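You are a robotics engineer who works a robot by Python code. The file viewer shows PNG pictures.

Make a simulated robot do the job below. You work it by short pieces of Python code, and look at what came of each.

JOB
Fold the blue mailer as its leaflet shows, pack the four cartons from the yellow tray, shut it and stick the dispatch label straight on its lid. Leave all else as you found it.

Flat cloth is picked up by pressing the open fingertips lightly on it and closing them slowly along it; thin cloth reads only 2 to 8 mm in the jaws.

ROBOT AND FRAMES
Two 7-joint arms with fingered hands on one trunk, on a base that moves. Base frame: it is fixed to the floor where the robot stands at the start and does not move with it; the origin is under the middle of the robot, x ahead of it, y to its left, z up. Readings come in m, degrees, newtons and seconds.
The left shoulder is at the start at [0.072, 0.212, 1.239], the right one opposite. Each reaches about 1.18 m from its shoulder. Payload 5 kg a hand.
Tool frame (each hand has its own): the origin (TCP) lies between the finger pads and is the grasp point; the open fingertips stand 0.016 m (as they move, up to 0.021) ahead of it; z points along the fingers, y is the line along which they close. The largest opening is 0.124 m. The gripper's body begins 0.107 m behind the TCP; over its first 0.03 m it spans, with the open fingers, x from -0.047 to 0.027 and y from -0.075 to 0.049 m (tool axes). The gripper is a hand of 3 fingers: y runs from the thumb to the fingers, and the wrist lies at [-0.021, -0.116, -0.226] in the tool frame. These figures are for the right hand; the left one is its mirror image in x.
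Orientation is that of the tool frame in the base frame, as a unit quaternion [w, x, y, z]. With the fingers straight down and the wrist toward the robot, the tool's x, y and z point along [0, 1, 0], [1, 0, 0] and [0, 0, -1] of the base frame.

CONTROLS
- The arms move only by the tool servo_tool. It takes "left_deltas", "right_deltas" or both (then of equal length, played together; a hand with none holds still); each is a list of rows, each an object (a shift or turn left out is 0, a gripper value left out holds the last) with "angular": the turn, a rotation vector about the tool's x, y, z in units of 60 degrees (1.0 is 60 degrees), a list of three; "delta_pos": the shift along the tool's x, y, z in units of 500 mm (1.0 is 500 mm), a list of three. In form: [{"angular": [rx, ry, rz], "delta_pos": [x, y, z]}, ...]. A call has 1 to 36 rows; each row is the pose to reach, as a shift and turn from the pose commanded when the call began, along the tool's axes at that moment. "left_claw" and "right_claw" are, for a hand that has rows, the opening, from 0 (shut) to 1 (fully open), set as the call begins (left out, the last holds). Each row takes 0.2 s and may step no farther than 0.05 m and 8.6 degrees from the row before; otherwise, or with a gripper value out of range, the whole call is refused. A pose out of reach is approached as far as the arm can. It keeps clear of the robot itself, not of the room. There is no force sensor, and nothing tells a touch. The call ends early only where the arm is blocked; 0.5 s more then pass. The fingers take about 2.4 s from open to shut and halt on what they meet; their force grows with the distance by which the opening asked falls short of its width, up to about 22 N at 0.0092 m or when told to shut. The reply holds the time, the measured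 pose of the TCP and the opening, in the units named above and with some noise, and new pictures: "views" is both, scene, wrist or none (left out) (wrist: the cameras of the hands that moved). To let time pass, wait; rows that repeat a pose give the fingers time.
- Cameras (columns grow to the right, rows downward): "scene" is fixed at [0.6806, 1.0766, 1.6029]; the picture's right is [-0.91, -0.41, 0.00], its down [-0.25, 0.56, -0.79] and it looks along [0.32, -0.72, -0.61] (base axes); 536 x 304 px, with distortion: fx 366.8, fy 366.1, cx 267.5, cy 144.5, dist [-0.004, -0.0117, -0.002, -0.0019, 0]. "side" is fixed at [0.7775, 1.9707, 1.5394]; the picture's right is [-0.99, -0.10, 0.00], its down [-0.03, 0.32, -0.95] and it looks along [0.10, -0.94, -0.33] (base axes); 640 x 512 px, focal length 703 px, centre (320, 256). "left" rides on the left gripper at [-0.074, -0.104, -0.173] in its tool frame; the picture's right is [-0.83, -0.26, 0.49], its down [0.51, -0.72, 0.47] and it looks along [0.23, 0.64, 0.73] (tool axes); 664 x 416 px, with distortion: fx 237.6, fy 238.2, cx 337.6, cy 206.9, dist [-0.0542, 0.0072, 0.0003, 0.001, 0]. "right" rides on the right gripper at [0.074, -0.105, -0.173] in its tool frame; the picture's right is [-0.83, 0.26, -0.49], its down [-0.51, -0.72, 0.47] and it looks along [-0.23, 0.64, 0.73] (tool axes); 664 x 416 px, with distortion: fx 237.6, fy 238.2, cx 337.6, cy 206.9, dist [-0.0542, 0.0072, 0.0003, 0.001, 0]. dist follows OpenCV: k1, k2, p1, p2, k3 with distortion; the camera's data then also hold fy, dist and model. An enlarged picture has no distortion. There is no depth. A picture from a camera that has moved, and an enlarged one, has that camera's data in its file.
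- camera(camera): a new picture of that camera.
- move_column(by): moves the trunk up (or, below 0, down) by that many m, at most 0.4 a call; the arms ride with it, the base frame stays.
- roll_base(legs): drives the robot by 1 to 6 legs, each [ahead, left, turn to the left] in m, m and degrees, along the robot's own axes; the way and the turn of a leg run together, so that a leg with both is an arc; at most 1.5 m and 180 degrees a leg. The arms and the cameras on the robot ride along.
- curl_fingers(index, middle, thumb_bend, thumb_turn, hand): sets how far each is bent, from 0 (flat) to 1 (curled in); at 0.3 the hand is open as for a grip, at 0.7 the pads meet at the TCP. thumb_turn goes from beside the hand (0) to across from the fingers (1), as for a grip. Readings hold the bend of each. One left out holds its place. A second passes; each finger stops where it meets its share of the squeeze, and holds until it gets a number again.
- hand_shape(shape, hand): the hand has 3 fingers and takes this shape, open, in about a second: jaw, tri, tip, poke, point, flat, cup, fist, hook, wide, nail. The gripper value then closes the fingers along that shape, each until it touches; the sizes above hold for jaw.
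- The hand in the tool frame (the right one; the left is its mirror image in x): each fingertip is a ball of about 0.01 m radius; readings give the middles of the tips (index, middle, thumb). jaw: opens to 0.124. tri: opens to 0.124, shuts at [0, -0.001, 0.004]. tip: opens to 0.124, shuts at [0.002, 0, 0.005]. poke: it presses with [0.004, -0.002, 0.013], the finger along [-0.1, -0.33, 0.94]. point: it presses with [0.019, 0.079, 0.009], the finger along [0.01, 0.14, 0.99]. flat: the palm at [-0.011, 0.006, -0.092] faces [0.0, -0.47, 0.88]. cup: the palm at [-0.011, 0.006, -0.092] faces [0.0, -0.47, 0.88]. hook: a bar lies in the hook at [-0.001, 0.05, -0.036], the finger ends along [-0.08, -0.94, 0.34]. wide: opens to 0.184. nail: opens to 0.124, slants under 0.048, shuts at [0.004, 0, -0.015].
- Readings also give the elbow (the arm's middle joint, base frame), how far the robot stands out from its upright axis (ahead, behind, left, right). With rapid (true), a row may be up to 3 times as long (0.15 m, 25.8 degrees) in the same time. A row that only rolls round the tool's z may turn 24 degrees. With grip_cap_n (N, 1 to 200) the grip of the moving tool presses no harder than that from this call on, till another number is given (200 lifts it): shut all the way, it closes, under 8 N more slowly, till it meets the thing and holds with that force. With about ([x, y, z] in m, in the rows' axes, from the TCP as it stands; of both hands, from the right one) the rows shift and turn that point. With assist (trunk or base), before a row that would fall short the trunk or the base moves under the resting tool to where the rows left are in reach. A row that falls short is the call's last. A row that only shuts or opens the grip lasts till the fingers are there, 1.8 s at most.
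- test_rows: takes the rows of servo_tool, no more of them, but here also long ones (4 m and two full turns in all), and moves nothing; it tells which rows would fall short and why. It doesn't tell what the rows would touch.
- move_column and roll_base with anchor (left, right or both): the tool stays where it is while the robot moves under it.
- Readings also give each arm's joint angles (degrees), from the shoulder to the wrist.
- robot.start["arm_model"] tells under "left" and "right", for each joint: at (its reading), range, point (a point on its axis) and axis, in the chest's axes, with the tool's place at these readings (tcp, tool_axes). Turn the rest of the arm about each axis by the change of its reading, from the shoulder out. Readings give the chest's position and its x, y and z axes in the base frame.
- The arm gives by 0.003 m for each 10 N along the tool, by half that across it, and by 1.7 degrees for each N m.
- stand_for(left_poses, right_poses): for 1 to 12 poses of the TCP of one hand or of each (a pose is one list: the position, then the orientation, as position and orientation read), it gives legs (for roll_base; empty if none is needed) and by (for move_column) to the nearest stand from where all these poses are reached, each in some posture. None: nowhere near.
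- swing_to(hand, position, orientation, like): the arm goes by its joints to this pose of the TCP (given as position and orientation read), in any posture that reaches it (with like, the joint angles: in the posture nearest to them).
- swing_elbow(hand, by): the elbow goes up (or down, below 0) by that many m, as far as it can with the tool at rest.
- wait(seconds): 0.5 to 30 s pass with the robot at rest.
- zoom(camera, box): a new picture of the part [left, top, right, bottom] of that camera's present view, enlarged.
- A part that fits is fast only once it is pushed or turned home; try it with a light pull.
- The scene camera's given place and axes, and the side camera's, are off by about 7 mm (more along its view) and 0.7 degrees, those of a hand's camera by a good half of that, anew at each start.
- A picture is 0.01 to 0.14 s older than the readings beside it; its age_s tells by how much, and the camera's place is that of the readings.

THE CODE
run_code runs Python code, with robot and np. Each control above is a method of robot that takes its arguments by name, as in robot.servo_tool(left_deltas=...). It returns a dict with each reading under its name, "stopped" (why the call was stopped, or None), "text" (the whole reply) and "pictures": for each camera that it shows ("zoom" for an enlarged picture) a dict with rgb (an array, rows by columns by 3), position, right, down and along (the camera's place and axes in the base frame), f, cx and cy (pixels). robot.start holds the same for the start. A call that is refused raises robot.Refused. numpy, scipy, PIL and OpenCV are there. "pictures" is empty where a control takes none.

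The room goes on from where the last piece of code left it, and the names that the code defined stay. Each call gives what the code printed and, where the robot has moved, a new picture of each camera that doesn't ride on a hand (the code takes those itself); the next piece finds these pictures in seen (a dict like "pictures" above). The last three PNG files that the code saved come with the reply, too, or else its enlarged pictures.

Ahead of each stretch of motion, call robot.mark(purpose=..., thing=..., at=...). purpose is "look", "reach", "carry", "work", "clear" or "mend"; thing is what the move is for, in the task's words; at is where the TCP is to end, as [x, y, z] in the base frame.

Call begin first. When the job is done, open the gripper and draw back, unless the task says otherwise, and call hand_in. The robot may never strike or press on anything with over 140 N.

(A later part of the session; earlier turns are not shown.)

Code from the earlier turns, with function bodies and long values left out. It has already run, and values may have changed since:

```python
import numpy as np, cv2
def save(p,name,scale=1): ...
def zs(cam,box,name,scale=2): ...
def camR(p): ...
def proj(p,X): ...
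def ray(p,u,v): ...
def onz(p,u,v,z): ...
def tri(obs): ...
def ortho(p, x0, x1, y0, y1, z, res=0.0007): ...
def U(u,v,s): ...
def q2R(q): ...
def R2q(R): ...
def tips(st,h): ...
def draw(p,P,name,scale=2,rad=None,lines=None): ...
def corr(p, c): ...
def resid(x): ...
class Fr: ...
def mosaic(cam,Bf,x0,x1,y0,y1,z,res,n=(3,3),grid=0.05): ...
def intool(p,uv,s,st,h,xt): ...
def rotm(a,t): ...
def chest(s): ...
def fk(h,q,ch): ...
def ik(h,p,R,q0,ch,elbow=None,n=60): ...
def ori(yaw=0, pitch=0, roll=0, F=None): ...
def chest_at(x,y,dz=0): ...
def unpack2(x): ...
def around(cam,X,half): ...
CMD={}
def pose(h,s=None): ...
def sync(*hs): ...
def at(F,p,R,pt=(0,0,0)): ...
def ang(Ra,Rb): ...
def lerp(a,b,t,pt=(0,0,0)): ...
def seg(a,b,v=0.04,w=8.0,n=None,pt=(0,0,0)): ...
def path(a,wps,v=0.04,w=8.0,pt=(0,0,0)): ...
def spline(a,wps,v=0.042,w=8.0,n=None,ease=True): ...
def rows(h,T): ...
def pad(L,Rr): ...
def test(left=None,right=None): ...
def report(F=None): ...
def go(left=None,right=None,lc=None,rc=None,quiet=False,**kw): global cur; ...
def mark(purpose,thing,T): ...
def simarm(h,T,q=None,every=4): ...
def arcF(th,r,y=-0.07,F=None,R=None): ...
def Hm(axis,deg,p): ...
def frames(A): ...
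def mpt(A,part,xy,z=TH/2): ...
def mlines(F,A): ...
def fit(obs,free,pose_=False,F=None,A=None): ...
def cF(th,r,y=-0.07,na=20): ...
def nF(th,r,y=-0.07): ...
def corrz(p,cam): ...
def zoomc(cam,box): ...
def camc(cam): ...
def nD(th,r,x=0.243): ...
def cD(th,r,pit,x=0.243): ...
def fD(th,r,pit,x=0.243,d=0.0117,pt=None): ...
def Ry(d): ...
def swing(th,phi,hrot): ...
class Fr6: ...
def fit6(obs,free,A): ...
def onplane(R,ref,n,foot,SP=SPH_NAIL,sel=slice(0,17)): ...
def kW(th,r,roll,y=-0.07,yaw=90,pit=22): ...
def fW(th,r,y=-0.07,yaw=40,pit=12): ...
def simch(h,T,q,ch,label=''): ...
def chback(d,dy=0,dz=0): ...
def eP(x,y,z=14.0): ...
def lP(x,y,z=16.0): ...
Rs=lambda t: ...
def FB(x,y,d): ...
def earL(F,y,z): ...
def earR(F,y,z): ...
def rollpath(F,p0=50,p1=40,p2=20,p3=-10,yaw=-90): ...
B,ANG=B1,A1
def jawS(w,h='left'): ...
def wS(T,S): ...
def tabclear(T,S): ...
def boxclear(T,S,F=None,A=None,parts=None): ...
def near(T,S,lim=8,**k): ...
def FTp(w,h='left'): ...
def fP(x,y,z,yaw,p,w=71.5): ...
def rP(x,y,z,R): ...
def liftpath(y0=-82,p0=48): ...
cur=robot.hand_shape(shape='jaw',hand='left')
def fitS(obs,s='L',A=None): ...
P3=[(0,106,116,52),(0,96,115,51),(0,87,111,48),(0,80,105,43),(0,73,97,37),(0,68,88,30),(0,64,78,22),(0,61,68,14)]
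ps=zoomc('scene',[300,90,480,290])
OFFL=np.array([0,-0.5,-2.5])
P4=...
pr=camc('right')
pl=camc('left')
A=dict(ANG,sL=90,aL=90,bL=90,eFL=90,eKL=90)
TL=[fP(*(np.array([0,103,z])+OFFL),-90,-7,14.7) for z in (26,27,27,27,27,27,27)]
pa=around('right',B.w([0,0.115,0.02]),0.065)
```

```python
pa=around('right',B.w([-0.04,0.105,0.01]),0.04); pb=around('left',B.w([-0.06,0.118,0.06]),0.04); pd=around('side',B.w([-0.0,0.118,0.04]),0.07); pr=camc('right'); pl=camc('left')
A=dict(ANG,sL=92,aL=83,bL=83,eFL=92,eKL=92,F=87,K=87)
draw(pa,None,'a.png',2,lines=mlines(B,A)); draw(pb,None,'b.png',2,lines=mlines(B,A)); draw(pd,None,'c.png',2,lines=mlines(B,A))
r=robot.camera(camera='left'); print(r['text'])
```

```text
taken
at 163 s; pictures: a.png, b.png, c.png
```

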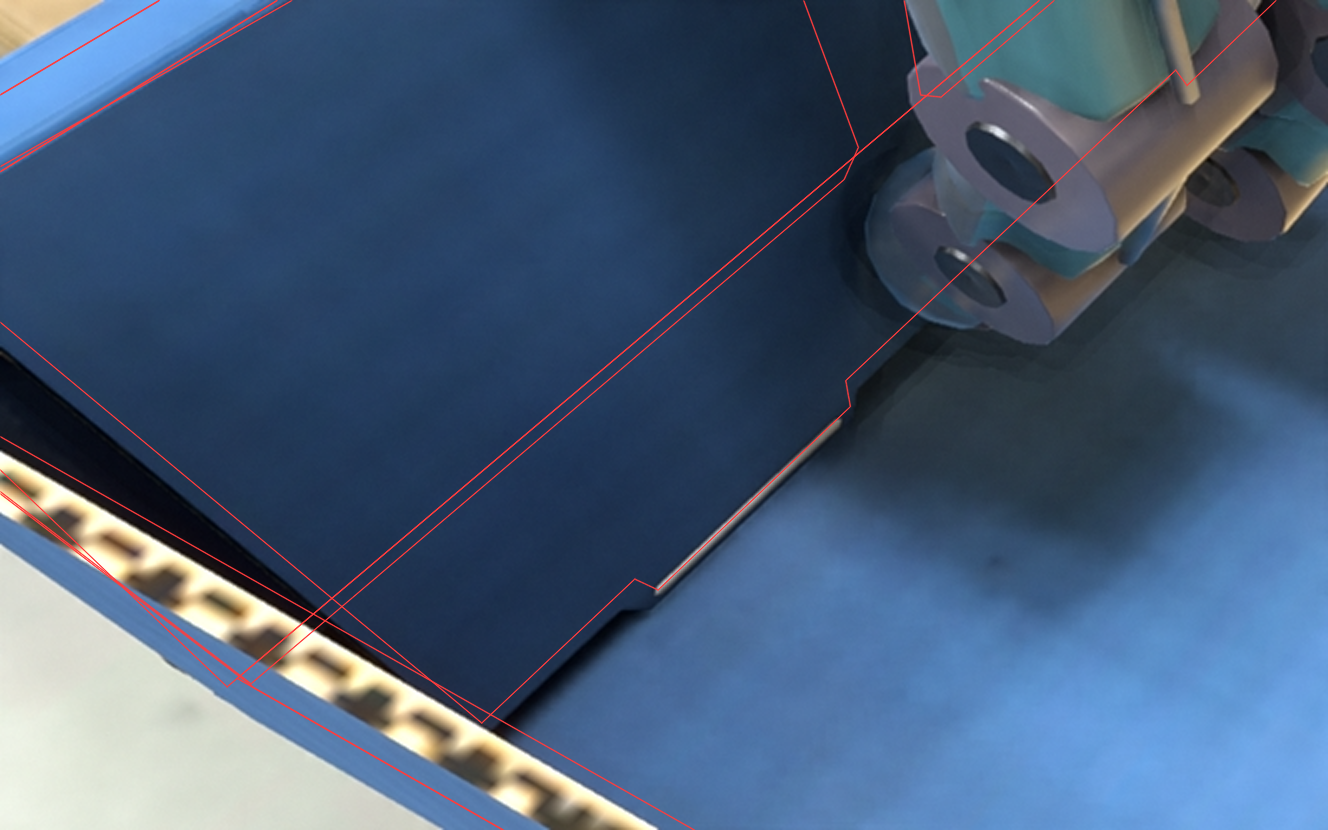

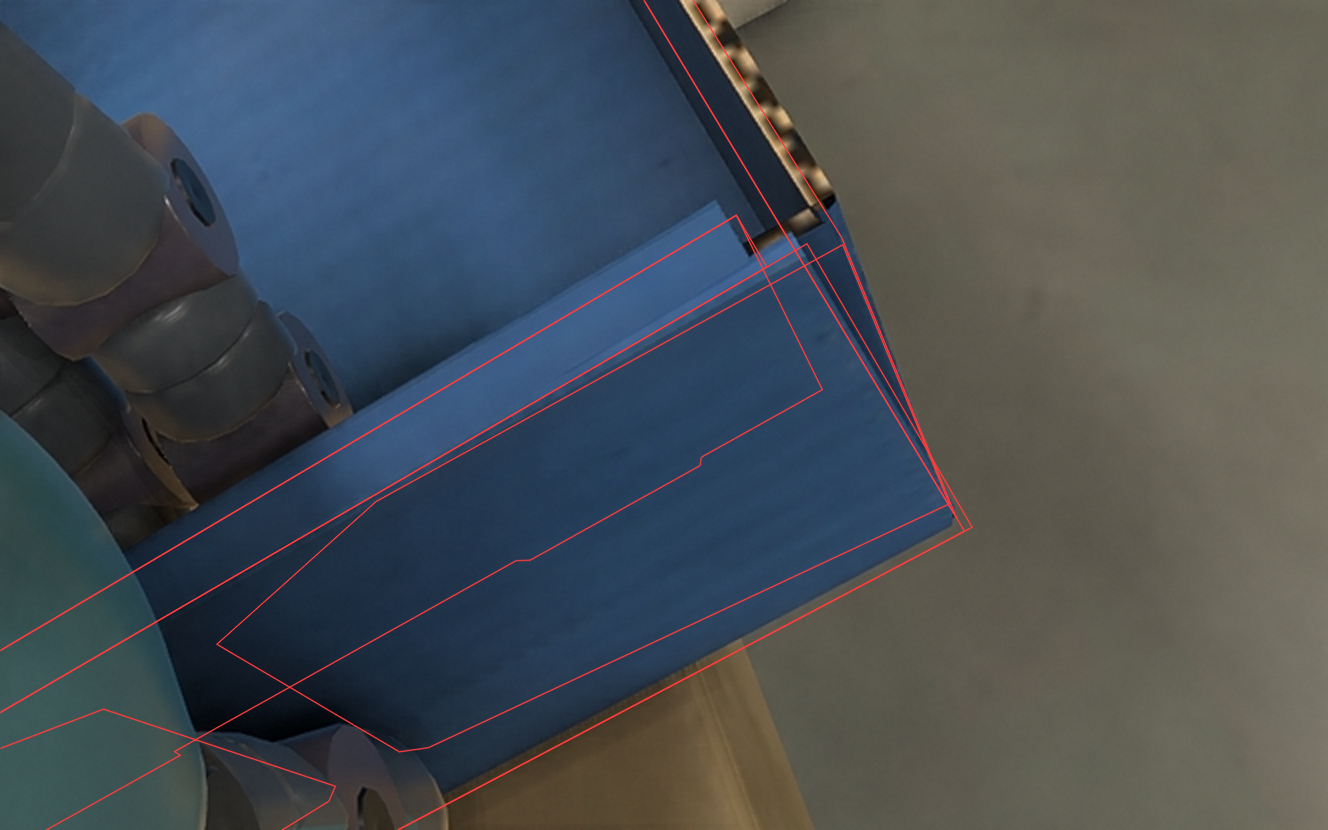

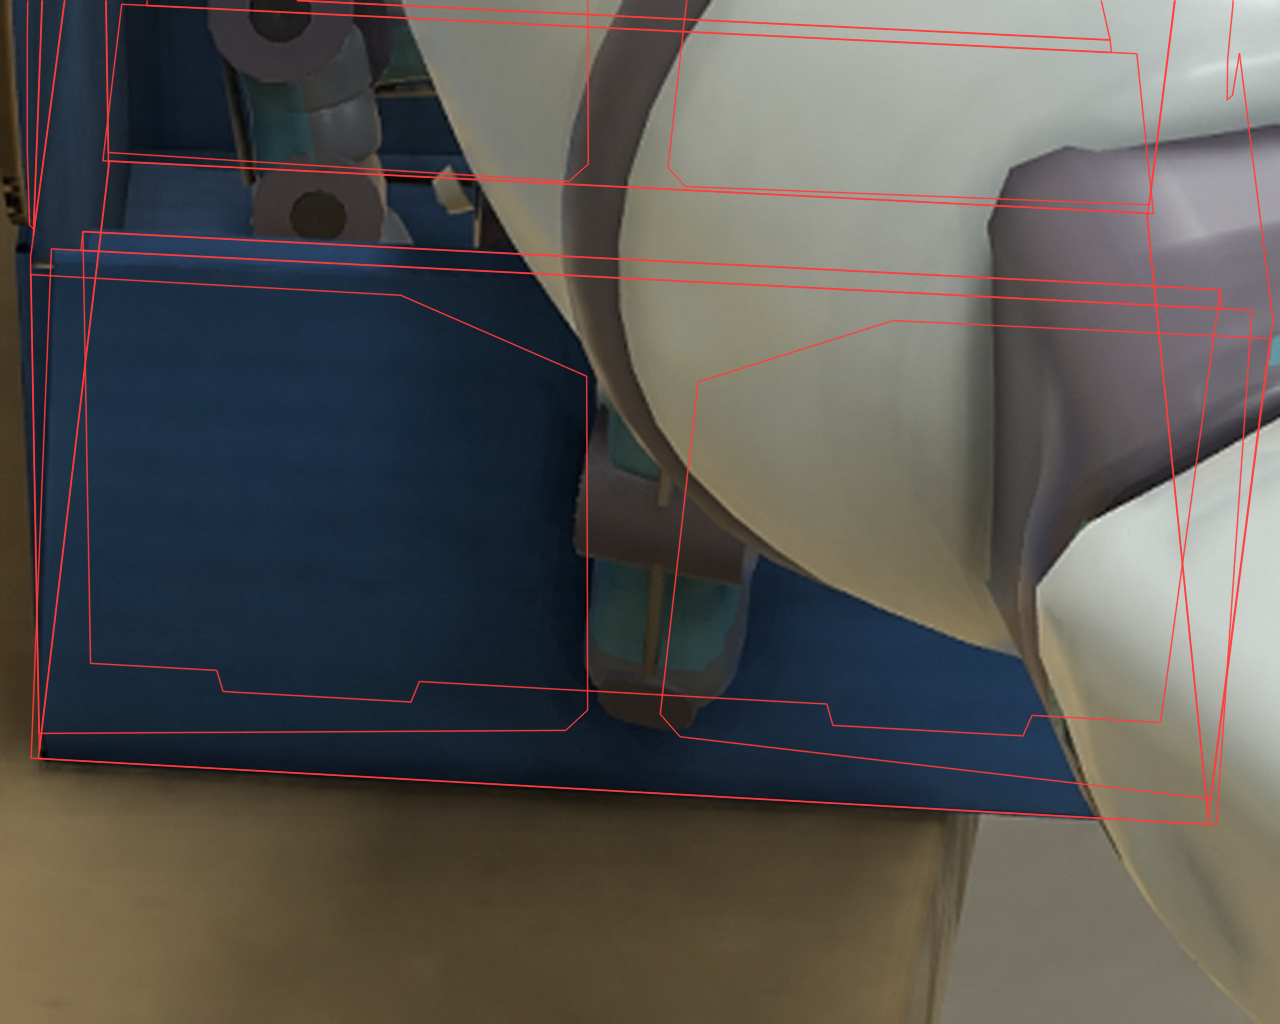

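```python
p0,R0=CMD['left']
piv=B.w([0,0.119,0.029])
def tiltL(dp,dy,dz=0):
    R=ori(-90,-7+dp,0); return (piv+R@R0.T@(p0-piv)+B.R@np.array([0,dy,dz])/1000,R)
TL=[tiltL(1.5*i,1.2*i) for i in range(1,7)]+[tiltL(9,7.2)]*2
mark('work','left inner panel tabs of the mailer',TL); go(left=TL)
pa=around('right',B.w([-0.04,0.105,0.01]),0.04); pr=camc('right')
draw(pa,None,'a.png',2,lines=mlines(B,A)); draw(pr,None,'b.png',2,lines=mlines(B,A))
```

```text
left tcp [ -2.7 128.3  30.2] err [ 0.8  4.2 -1.4] 0.4 gap 0.0165 [0.61, 0.61, 0.72, 1.0] q [ 76  31 -55 107  74 -73 -23] elbow(B0) [-0.55  0.58  0.13]
   tips [[-11.8, 103.7, 26.8], [13.3, 102.2, 27.5], [-3.0, 129.9, 29.1]] tool [[-9.2, 24.4, 4.1], [15.9, 26.0, 3.6], [-0.3, -1.7, 1.0]]
right tcp [  5.  -30.8  20.3] err [ 1.8  0.3 12.9] 0.4 gap 0.0478 [0.54, 0.93, 0.55, 1.0] q [ 62  58 -44 119  55 -61  40] elbow(B0) [-0.72 -0.45  0.18]
   tips [[37.5, -23.9, 15.0], [4.9, -57.6, 71.8], [-29.1, -34.9, 16.5]] tool [[0.8, 33.2, 5.5], [-12.5, -4.2, -56.6], [-0.4, -34.3, 4.0]]
t 165.1 chest [-0.909  0.155  0.4  ] stopped None
at 165 s; pictures: scene, side, a.png, b.png
```

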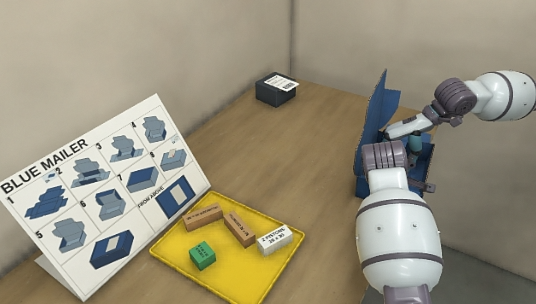

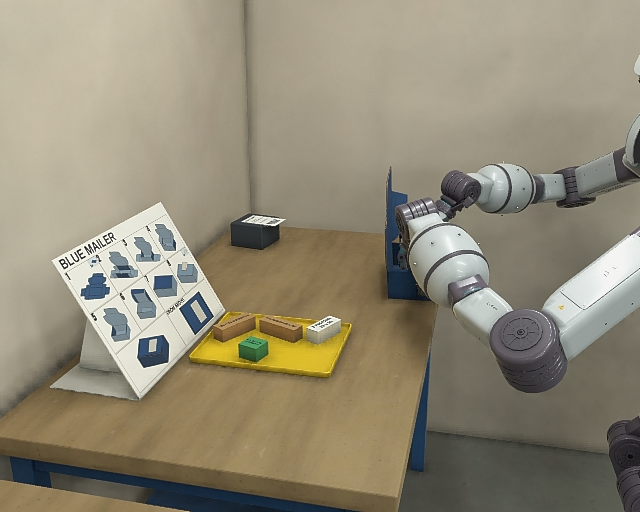

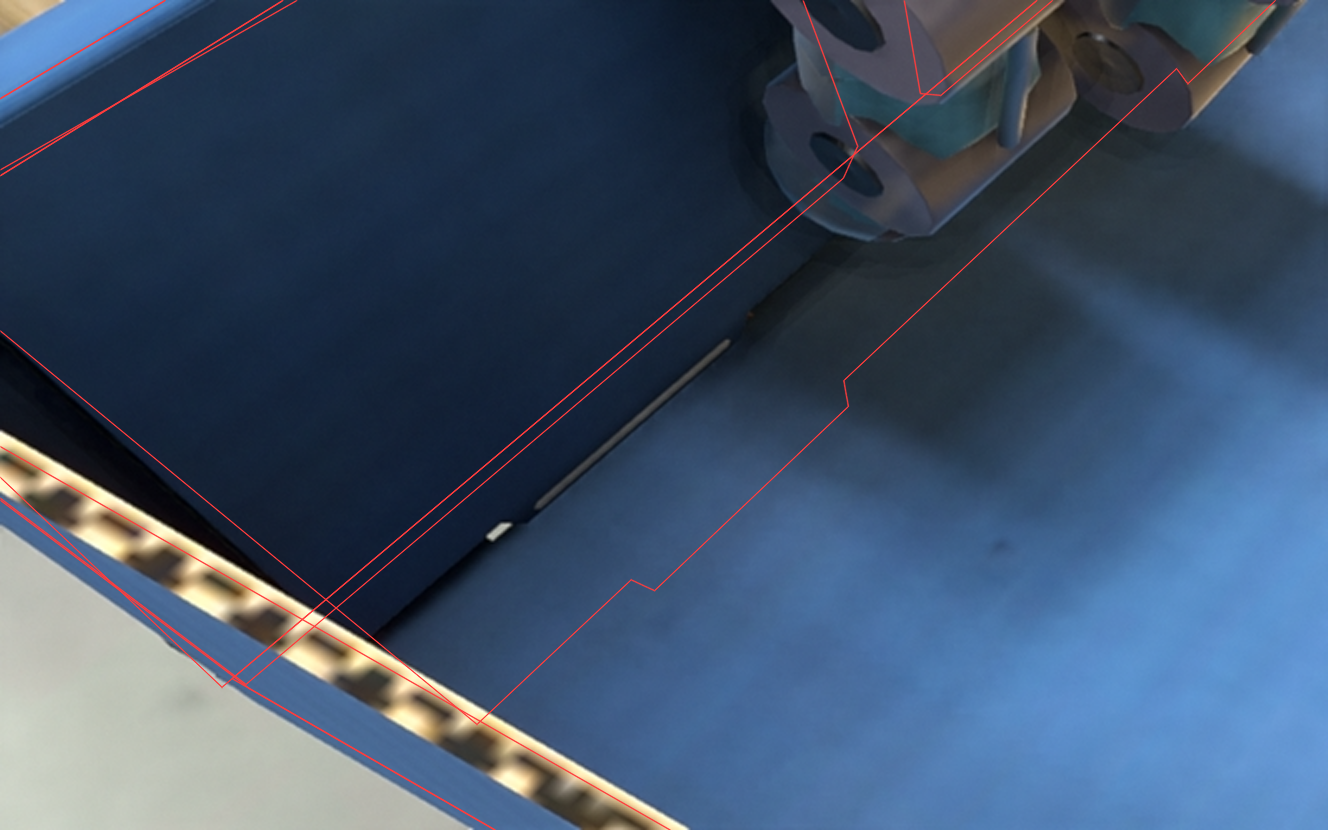

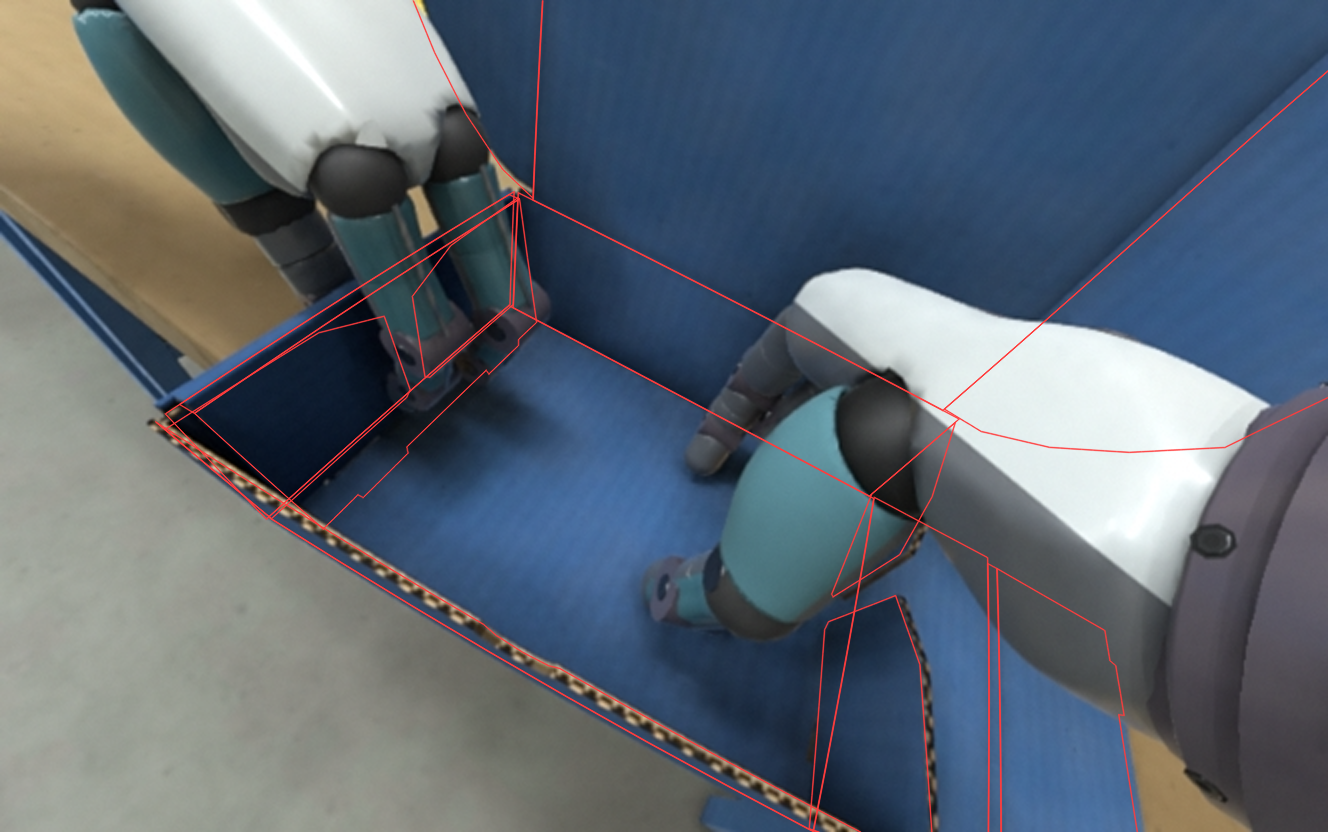

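```python
pa=around('right',B.w([-0.042,0.114,0.003]),0.022)
sl=[B.w(np.array([[-56,112.5,2.4],[-28,112.5,2.4],[-28,116.5,2.4],[-56,116.5,2.4],[-56,112.5,2.4]])/1000)]
im=pa['rgb'].astype(float); pa2=dict(pa,rgb=np.clip(255*(im/255)**0.6,0,255).astype(np.uint8))
draw(pa2,None,'a.png',2); draw(pa2,None,'b.png',2,lines=sl)
```

```text
at 165 s; pictures: a.png, b.png
```

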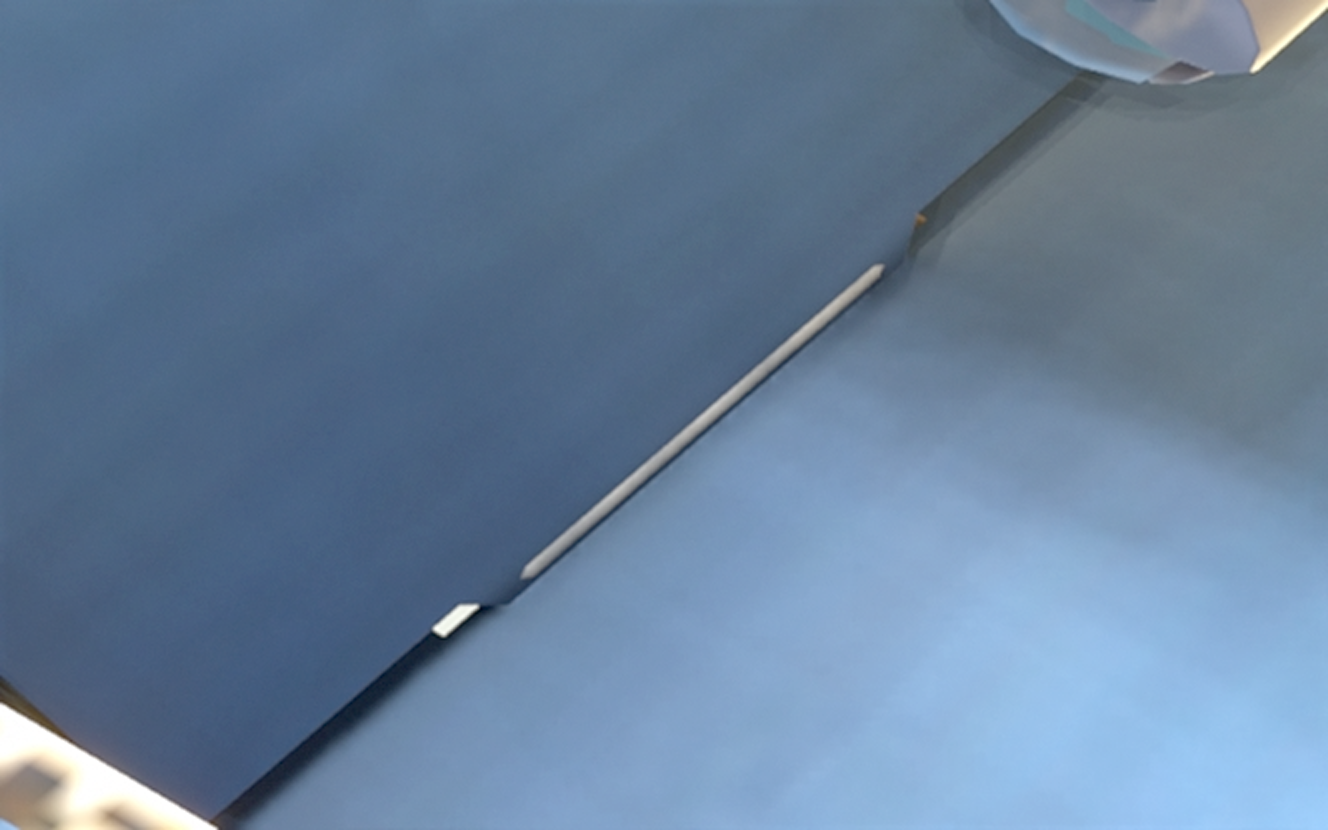

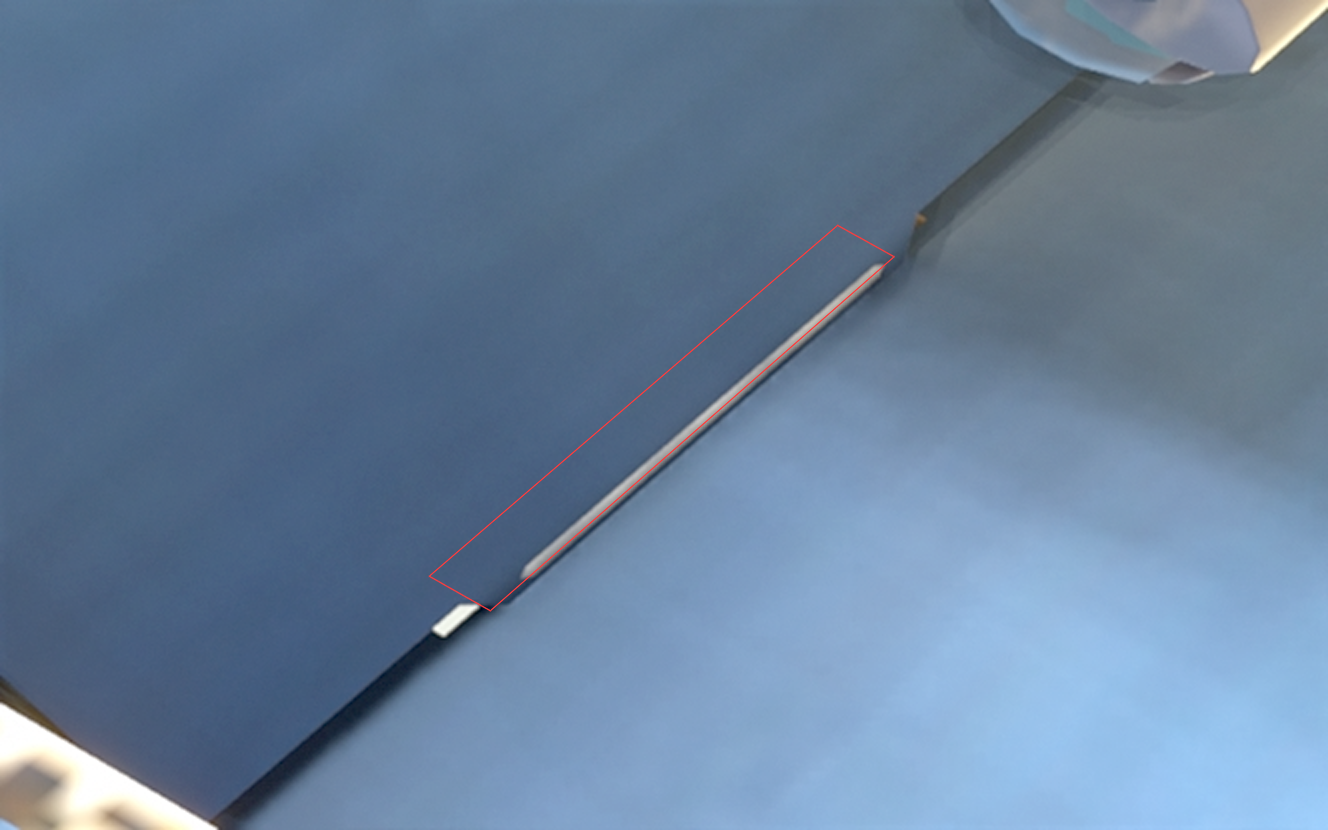

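```python
TL=[tiltL(9+0.5*i,7.2+1.1*i) for i in range(1,5)]+[tiltL(11,11.6)]*2
go(left=TL)
pa=around('right',B.w([-0.042,0.114,0.003]),0.022); pr=camc('right')
def gam(p,g=0.6): return dict(p,rgb=np.clip(255*(p['rgb'].astype(float)/255)**g,0,255).astype(np.uint8))
draw(gam(pa),None,'a.png',2); draw(pr,None,'b.png',2,lines=mlines(B,A))
```

```text
left tcp [ -2.9 129.7  30.6] err [ 0.6  1.1 -1.1] 0.4 gap 0.0128 [0.61, 0.61, 0.7, 1.0] q [ 75  32 -54 107  75 -71 -25] elbow(B0) [-0.55  0.59  0.12]
   tips [[-11.5, 105.2, 28.3], [12.5, 104.3, 28.9], [-3.5, 129.5, 28.3]] tool [[-8.7, 24.2, 3.9], [15.3, 25.3, 3.5], [-0.6, 0.0, 2.3]]
right tcp [  5.2 -31.3  20.4] err [ 2.1 -0.3 13. ] 0.3 gap 0.0454 [0.55, 0.93, 0.55, 1.0] q [ 62  58 -44 119  55 -60  40] elbow(B0) [-0.72 -0.45  0.18]
   tips [[37.1, -24.8, 15.2], [4.8, -58.1, 72.0], [-28.8, -35.5, 16.4]] tool [[0.6, 32.5, 5.5], [-12.5, -4.2, -56.6], [-0.4, -34.3, 4.0]]
t 166.8 chest [-0.908  0.156  0.401] stopped None
at 167 s; pictures: scene, side, a.png, b.png
```

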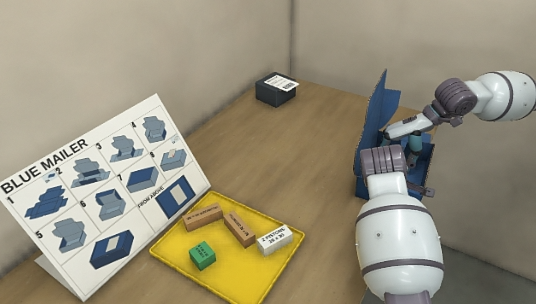

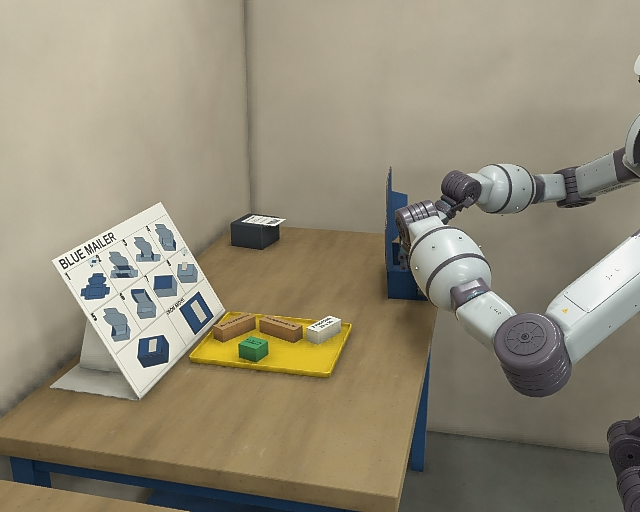

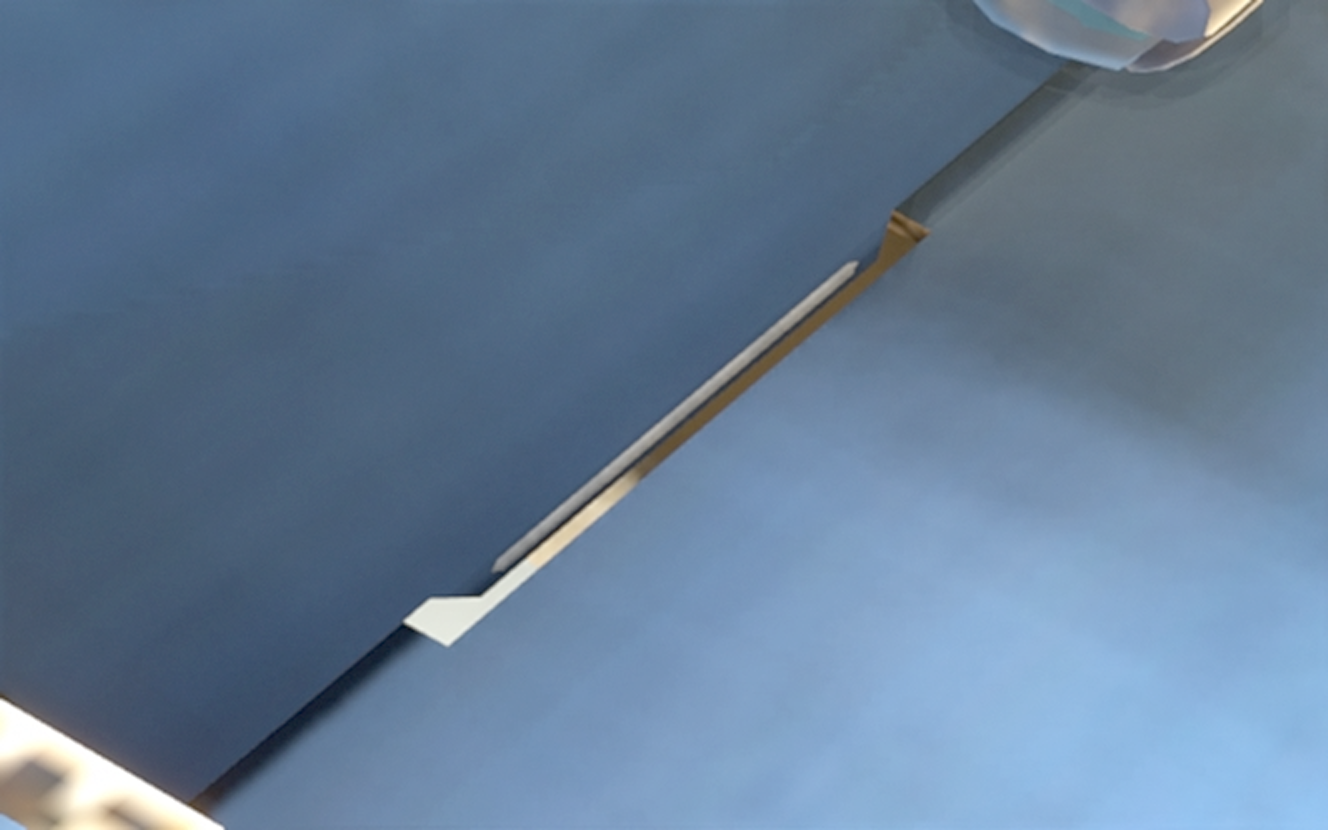

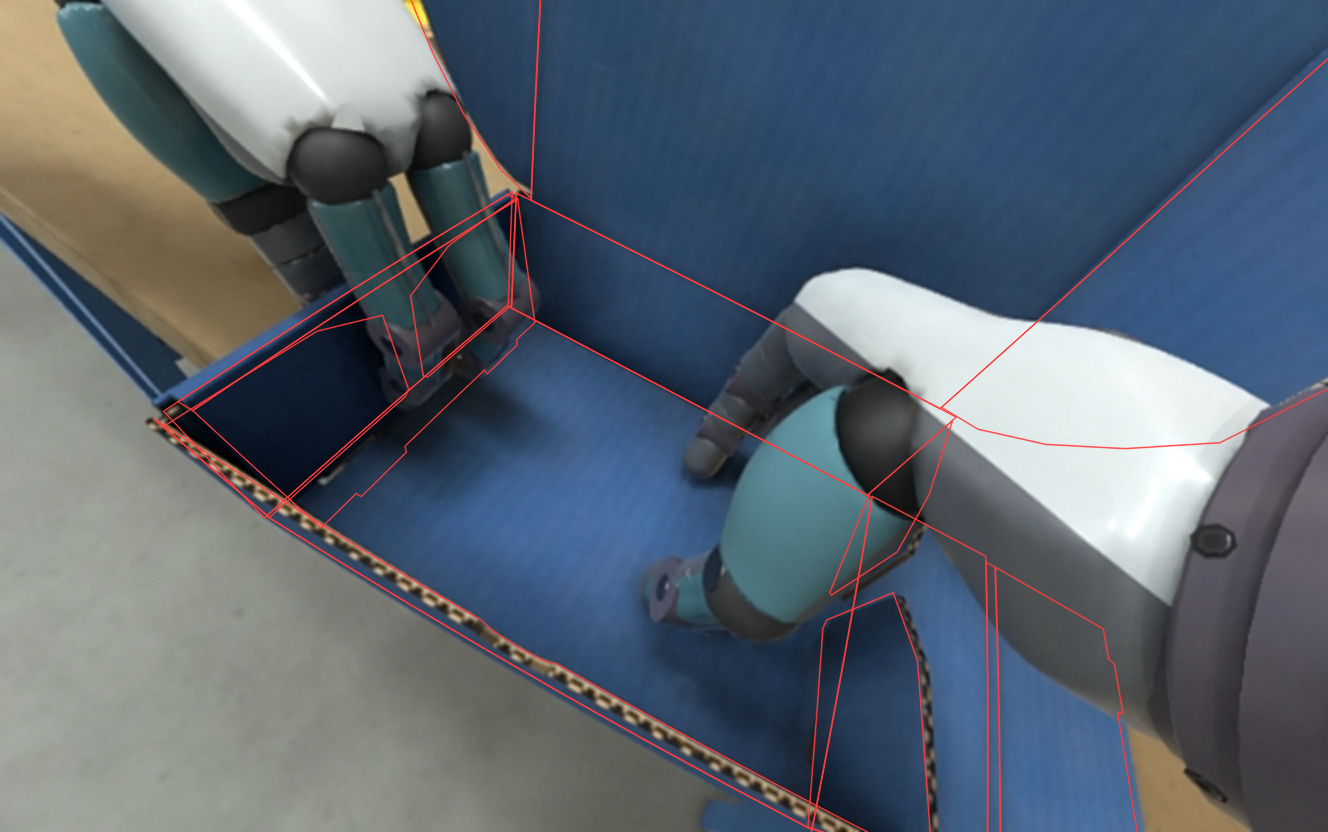

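```python
p0,R0=CMD['left']; piv=B.w([0,0.117,0.0295])
def tiltL(p,dy,dz=0):
    R=ori(-90,p,0); return (piv+R@R0.T@(p0-piv)+B.R@np.array([0,dy,dz])/1000,R)
TL=[tiltL(4-2.4*i,0,-0.7*i) for i in range(1,6)]+[tiltL(-8,0,-3.5)]
go(left=TL)
pa=around('right',B.w([-0.042,0.114,0.003]),0.022); pr=camc('right')
draw(gam(pa),None,'a.png',2); draw(pr,None,'b.png',2,lines=mlines(B,A))
```

```text
left tcp [ -2.5 129.8  32.1] err [1.  1.9 1.6] 0.6 gap 0.012 [0.62, 0.61, 0.7, 1.0] q [ 81  28 -59 106  71 -80 -19] elbow(B0) [-0.52  0.56  0.15]
   tips [[-11.0, 106.3, 24.9], [12.2, 105.8, 25.5], [-2.3, 130.4, 29.0]] tool [[-8.7, 24.2, 3.9], [14.5, 24.8, 3.4], [0.2, -0.2, 3.2]]
right tcp [  4.8 -31.3  20.2] err [ 1.7 -0.2 12.8] 0.4 gap 0.0448 [0.55, 0.93, 0.55, 1.0] q [ 62  58 -44 119  55 -60  40] elbow(B0) [-0.72 -0.45  0.18]
   tips [[36.5, -26.2, 15.7], [4.6, -58.0, 71.8], [-28.6, -34.3, 16.5]] tool [[-0.5, 32.1, 4.4], [-12.5, -4.2, -56.6], [0.6, -33.5, 4.1]]
t 168.5 chest [-0.909  0.156  0.401] stopped None
at 168 s; pictures: scene, side, a.png, b.png
```

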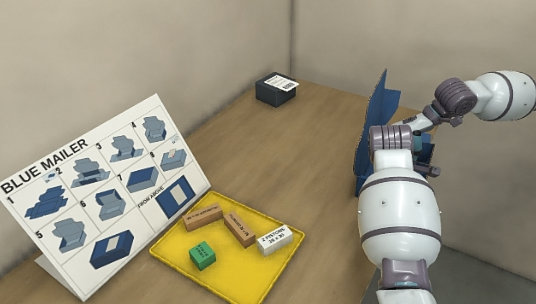

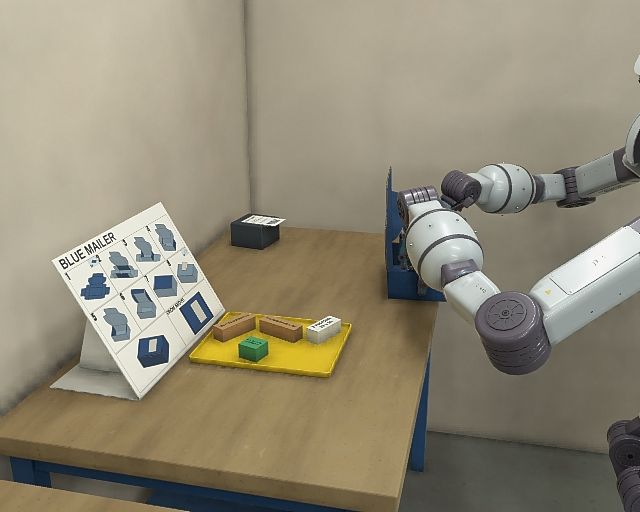

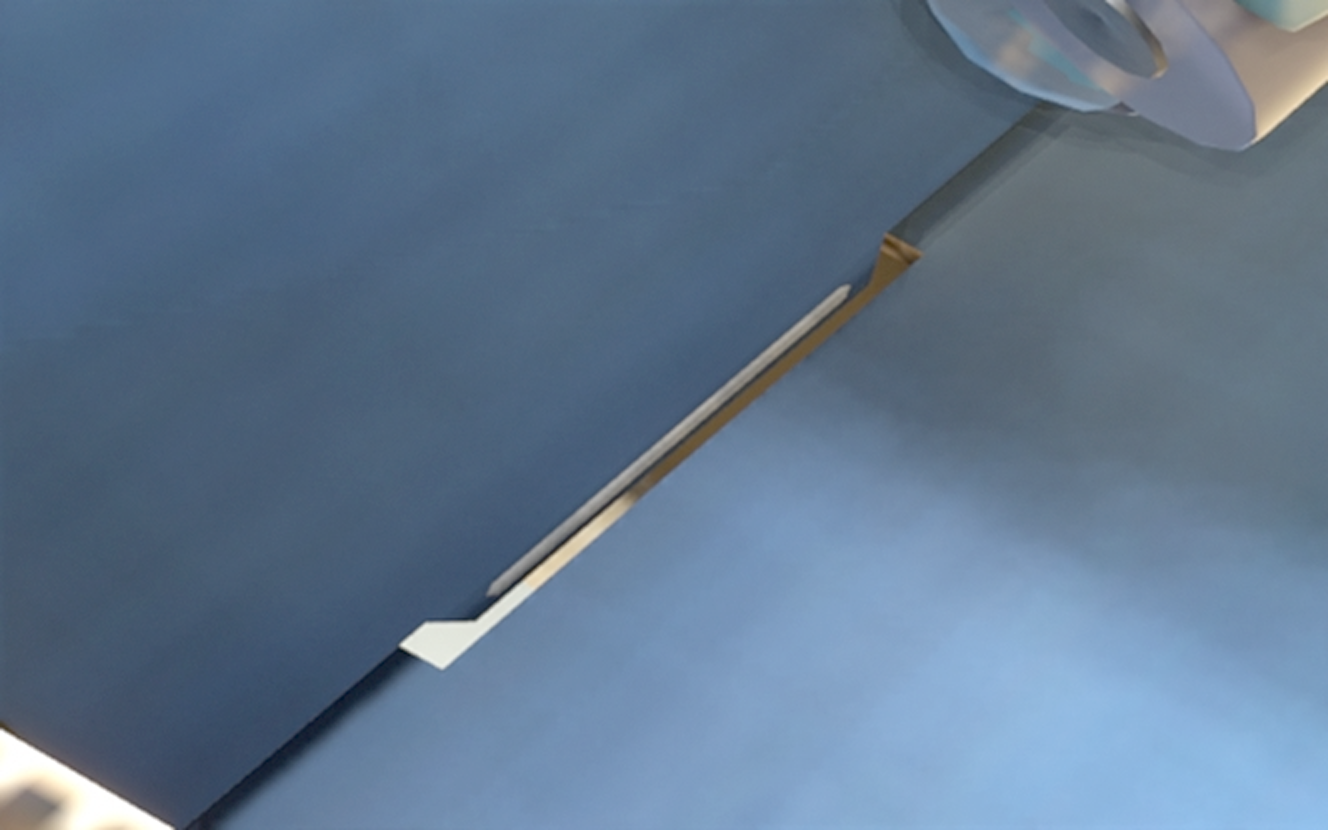

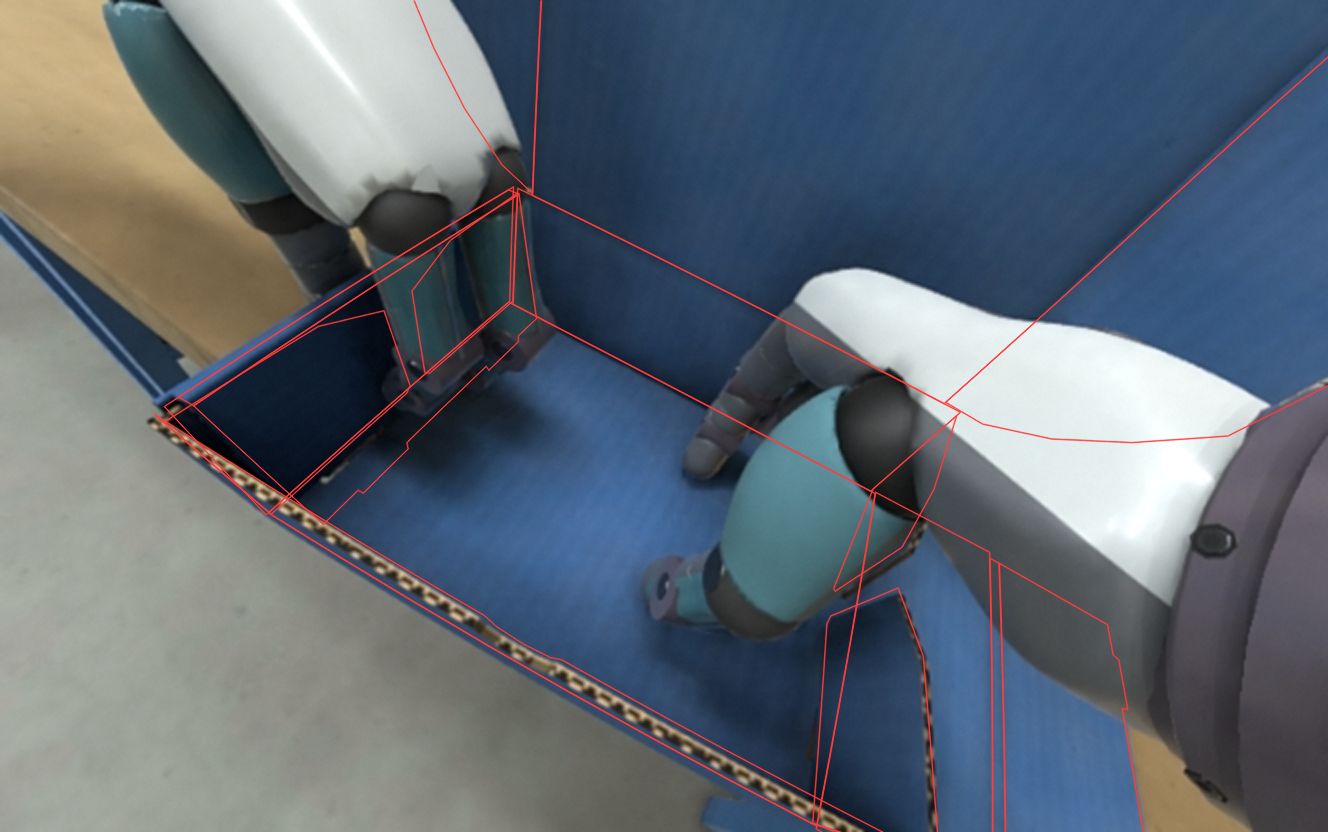

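```python
ANG.update(sL=90,aL=90,bL=90,eFL=90,eKL=90,F=87,K=87)
def fR(F,x,y,z,yaw,p,w=71.5): return at(F,np.array([x,-y,z])/1000,ori(-yaw,p,0,F),FTp(w,'right'))
def carry(T,F0,F1): return (F1.w(F0.l(T[0])),F1.R@F0.R.T@T[1])
def tuckP(F,lean,th,pitch,y=-60,t=50,yaw=0):
    A=dict(ANG,lid=90-ANG['K']-lean,tuck=th); P=mpt(A,'tuck',(306+t,y))
    return at(F,P,ori(yaw,pitch,0,F),(0,0,0.004))
for (x0,y0,psi) in ((-310,190,-5),(-305,230,-6),(-305,150,-6)):
    F=FB(x0,y0,psi); print('=====',x0,y0,psi)
    Tl=seg(CMD['left'],carry(CMD['left'],B,F)); qL=simarm('left',Tl,every=9); simarm('left',seg(Tl[-1],at(F,[0,0.04,0.015],ori(-90,0,0,F))),qL,every=9)
    W=[at(B,[-0.03,-0.04,0.12],ori(5,0,10)),at(F,[0.0,-0.1,0.33],ori(0,0,0,F)),tuckP(F,0,0,0),tuckP(F,15,35,35),tuckP(F,72,118,35),tuckP(F,46,80,35)]
    q=simarm('right',path(CMD['right'],W),every=6); print(' side')
    W2=[at(F,[0.1,-0.12,0.29],ori(10,35,0,F)),at(F,[-0.05,-0.33,0.12],ori(60,35,0,F)),fR(F,-80,305,-20,-82,48),fR(F,-66,248,-10,-82,48),fR(F,-44,193,100,-84,48,59),fR(F,-2,112,113,-90,52,40),fR(F,0,61,68,-90,14,38),fR(F,0,103,25,-90,-7,15)]
    simarm('right',path(W[-1],W2),q,every=4)
```

```text
===== -310 190 -5
0 [ 81.  31. -58. 106.  74. -81. -23.] 0.0 elbow [-0.53  0.58  0.15] fore [-0.4   0.37  0.22]
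5 [ 78.  46. -52. 103.  88. -83. -48.] 0.0 elbow [-0.6   0.69  0.19] fore [-0.4   0.52  0.24]
0 [ 77.  44. -52. 103.  88. -81. -47.] 0.0 elbow [-0.59  0.68  0.18] fore [-0.4   0.5   0.23]
2 [ 76.  40. -52. 103.  88. -77. -46.] 0.0 elbow [-0.58  0.65  0.15] fore [-0.4   0.47  0.21]
0 [ 63.  60. -43. 122.  55. -63.  43.] 0.0 elbow [-0.73 -0.46  0.2 ] fore [-0.54 -0.28  0.23]
6 [  88.   44.  -45.  129.   53. -102.   62.] 0.0 elbow [-0.57 -0.38  0.24] fore [-0.49 -0.16  0.37]
12 [ 104.   29.  -60.  111.   49. -106.   68.] 0.0 elbow [-0.47 -0.27  0.31] fore [-0.4  -0.04  0.43]
18 [ 99.  35. -73. 122.   8. -92.  77.] 0.0 elbow [-0.5  -0.31  0.27] fore [-0.45 -0.05  0.33]
23 [ 98.  34. -74. 117.   7. -87.  77.] 0.0 elbow [-0.5  -0.3   0.27] fore [-0.43 -0.05  0.31]
 side
0 [ 99.  39. -73. 121.  10. -85.  75.] 0.0 elbow [-0.52 -0.33  0.28] fore [-0.45 -0.08  0.33]
4 [ 95.  63. -69. 134.  21. -57.  67.] 0.0 elbow [-0.66 -0.47  0.31] fore [-0.55 -0.23  0.34]
8 [101.  86. -90. 130.  62.  -7.  17.] 0.0 elbow [-0.83 -0.53  0.37] fore [-0.63 -0.36  0.32]
11 [  63.   88.  -61.  118.  164.  -27. -107.] 0.0583 elbow [-0.86 -0.53  0.36] fore [-0.64 -0.42  0.26]
12 [  24.   80.  -22.  113.  164.  -35. -104.] 0.0 elbow [-0.87 -0.53  0.29] fore [-0.64 -0.43  0.2 ]
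16 [  31.   64.  -30.   97.  156.  -58. -110.] 0.0 elbow [-0.85 -0.48  0.17] fore [-0.62 -0.41  0.07]
20 [ 41.  64. -33. 106. 151. -50. -97.] 0.0 elbow [-0.82 -0.48  0.18] fore [-0.58 -0.37  0.13]
24 [ 57.  51. -41. 101. 144. -52. -86.] 0.0 elbow [-0.71 -0.42  0.13] fore [-0.48 -0.29  0.13]
28 [ 82.  53. -64. 108. 111. -48. -51.] 0.0 elbow [-0.63 -0.42  0.22] fore [-0.44 -0.23  0.23]
32 [ 96.  46. -78. 108.  89. -64. -28.] 0.0 elbow [-0.56 -0.38  0.27] fore [-0.41 -0.16  0.27]
===== -305 230 -6
0 [ 81.  31. -58. 106.  74. -81. -23.] 0.0 elbow [-0.53  0.58  0.15] fore [-0.4   0.37  0.22]
6 [ 78.  49. -51. 101.  90. -84. -53.] 0.0 elbow [-0.61  0.71  0.2 ] fore [-0.4   0.55  0.24]
0 [ 77.  47. -51. 102.  90. -82. -52.] 0.0 elbow [-0.6   0.7   0.19] fore [-0.4   0.53  0.23]
2 [ 75.  43. -51. 101.  91. -78. -50.] 0.0 elbow [-0.6   0.67  0.16] fore [-0.4   0.5   0.21]
0 [ 63.  60. -43. 122.  55. -63.  43.] 0.0 elbow [-0.73 -0.46  0.2 ] fore [-0.54 -0.28  0.23]
6 [  87.   44.  -46.  129.   52. -101.   62.] 0.0 elbow [-0.57 -0.37  0.23] fore [-0.49 -0.16  0.36]
12 [ 108.   27.  -62.  113.   52. -109.   74.] 0.0 elbow [-0.46 -0.25  0.34] fore [-0.41 -0.02  0.45]
18 [105.  30. -78. 122.  12. -98.  81.] 0.0 elbow [-0.47 -0.27  0.31] fore [-0.45 -0.01  0.36]
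24 [103.  30. -80. 114.   8. -89.  82.] 0.0 elbow [-0.48 -0.27  0.29] fore [-0.42 -0.02  0.32]
 side
0 [104.  34. -78. 119.  11. -88.  80.] 0.0 elbow [-0.49 -0.3   0.3 ] fore [-0.43 -0.05  0.34]
4 [101.  58. -76. 134.  18. -62.  72.] 0.0 elbow [-0.62 -0.45  0.32] fore [-0.53 -0.2   0.35]
8 [ 98.  82. -87. 133.  31. -13.  49.] 0.0 elbow [-0.8  -0.53  0.36] fore [-0.62 -0.34  0.31]
12 [ 127.   82. -135.  117.   19.   29.   46.] 0.0 elbow [-0.8  -0.53  0.38] fore [-0.62 -0.4   0.24]
16 [ 109.   67. -134.  100.   28.   53.   28.] 0.0 elbow [-0.7  -0.49  0.34] fore [-0.56 -0.39  0.14]
20 [ 119.   66. -132.  109.   28.   43.   35.] 0.0 elbow [-0.68 -0.48  0.37] fore [-0.52 -0.35  0.21]
24 [ 119.   53. -126.  103.   33.   45.   39.] 0.0 elbow [-0.58 -0.42  0.38] fore [-0.43 -0.26  0.23]
28 [ 140.   38. -143.  109.   24.   23.   58.] 0.0 elbow [-0.53 -0.34  0.52] fore [-0.4  -0.18  0.35]
30 [ 146.   28. -147.  109.    8.   17.   81.] 0.006 elbow [-0.5  -0.27  0.57] fore [-0.39 -0.12  0.39]
31 [ 147.   25. -147.  108.  -10.   17.  101.] 0.0103 elbow [-0.5  -0.25  0.58] fore [-0.39 -0.09  0.4 ]
32 [ 147.   22. -147.  107.  -29.   18.  121.] 0.0073 elbow [-0.49 -0.22  0.59] fore [-0.38 -0.07  0.4 ]
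===== -305 150 -6
0 [ 81.  31. -58. 105.  74. -81. -24.] 0.0 elbow [-0.53  0.58  0.15] fore [-0.39  0.37  0.22]
4 [ 80.  42. -54. 102.  86. -83. -46.] 0.0 elbow [-0.57  0.66  0.18] fore [-0.39  0.48  0.23]
0 [ 79.  40. -54. 102.  86. -81. -45.] 0.0 elbow [-0.57  0.65  0.17] fore [-0.39  0.46  0.22]
2 [ 77.  36. -53. 101.  86. -77. -44.] 0.0 elbow [-0.56  0.62  0.15] fore [-0.39  0.43  0.2 ]
0 [ 63.  60. -43. 122.  55. -63.  43.] 0.0 elbow [-0.73 -0.46  0.2 ] fore [-0.54 -0.28  0.23]
6 [  87.   47.  -44.  129.   54. -101.   61.] 0.0 elbow [-0.59 -0.39  0.24] fore [-0.5  -0.18  0.38]
12 [ 102.   32.  -56.  112.   49. -107.   65.] 0.0 elbow [-0.49 -0.29  0.3 ] fore [-0.4  -0.07  0.42]
18 [ 95.  39. -69. 123.   8. -90.  74.] 0.0 elbow [-0.53 -0.33  0.26] fore [-0.46 -0.09  0.32]
23 [ 94.  38. -69. 118.   7. -85.  74.] 0.0 elbow [-0.53 -0.33  0.25] fore [-0.43 -0.09  0.31]
 side
0 [ 95.  43. -68. 122.  10. -83.  72.] 0.0 elbow [-0.55 -0.36  0.26] fore [-0.46 -0.12  0.32]
4 [ 90.  67. -63. 134.  24. -53.  64.] 0.0 elbow [-0.7  -0.49  0.31] fore [-0.56 -0.26  0.34]
8 [ 92.  89. -81. 128.  99.  -6. -20.] 0.0 elbow [-0.86 -0.53  0.38] fore [-0.64 -0.39  0.32]
10 [101.  92. -96. 120. 164. -24. -95.] 0.0149 elbow [-0.89 -0.54  0.38] fore [-0.66 -0.43  0.3 ]
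11 [ 108.   90. -107.  115.  164.  -31. -110.] 0.0792 elbow [-0.87 -0.54  0.38] fore [-0.65 -0.45  0.27]
12 [  65.   87.  -69.  110.  164.  -39. -118.] 0.1038 elbow [-0.86 -0.53  0.36] fore [-0.64 -0.46  0.23]
16 [  28.   64.  -26.   94.  156.  -62. -111.] 0.0 elbow [-0.86 -0.48  0.17] fore [-0.62 -0.44  0.07]
20 [ 37.  65. -29. 104. 153. -53. -98.] 0.0 elbow [-0.83 -0.48  0.18] fore [-0.58 -0.4   0.13]
24 [ 55.  53. -37. 100. 145. -55. -87.] 0.0 elbow [-0.73 -0.43  0.14] fore [-0.49 -0.31  0.13]
28 [ 78.  55. -59. 107. 113. -51. -54.] 0.0 elbow [-0.66 -0.43  0.22] fore [-0.45 -0.26  0.23]
32 [ 92.  49. -72. 108.  89. -67. -31.] 0.0 elbow [-0.59 -0.4   0.26] fore [-0.42 -0.19  0.26]
at 168 s; pictures: none, as the robot has not moved
```

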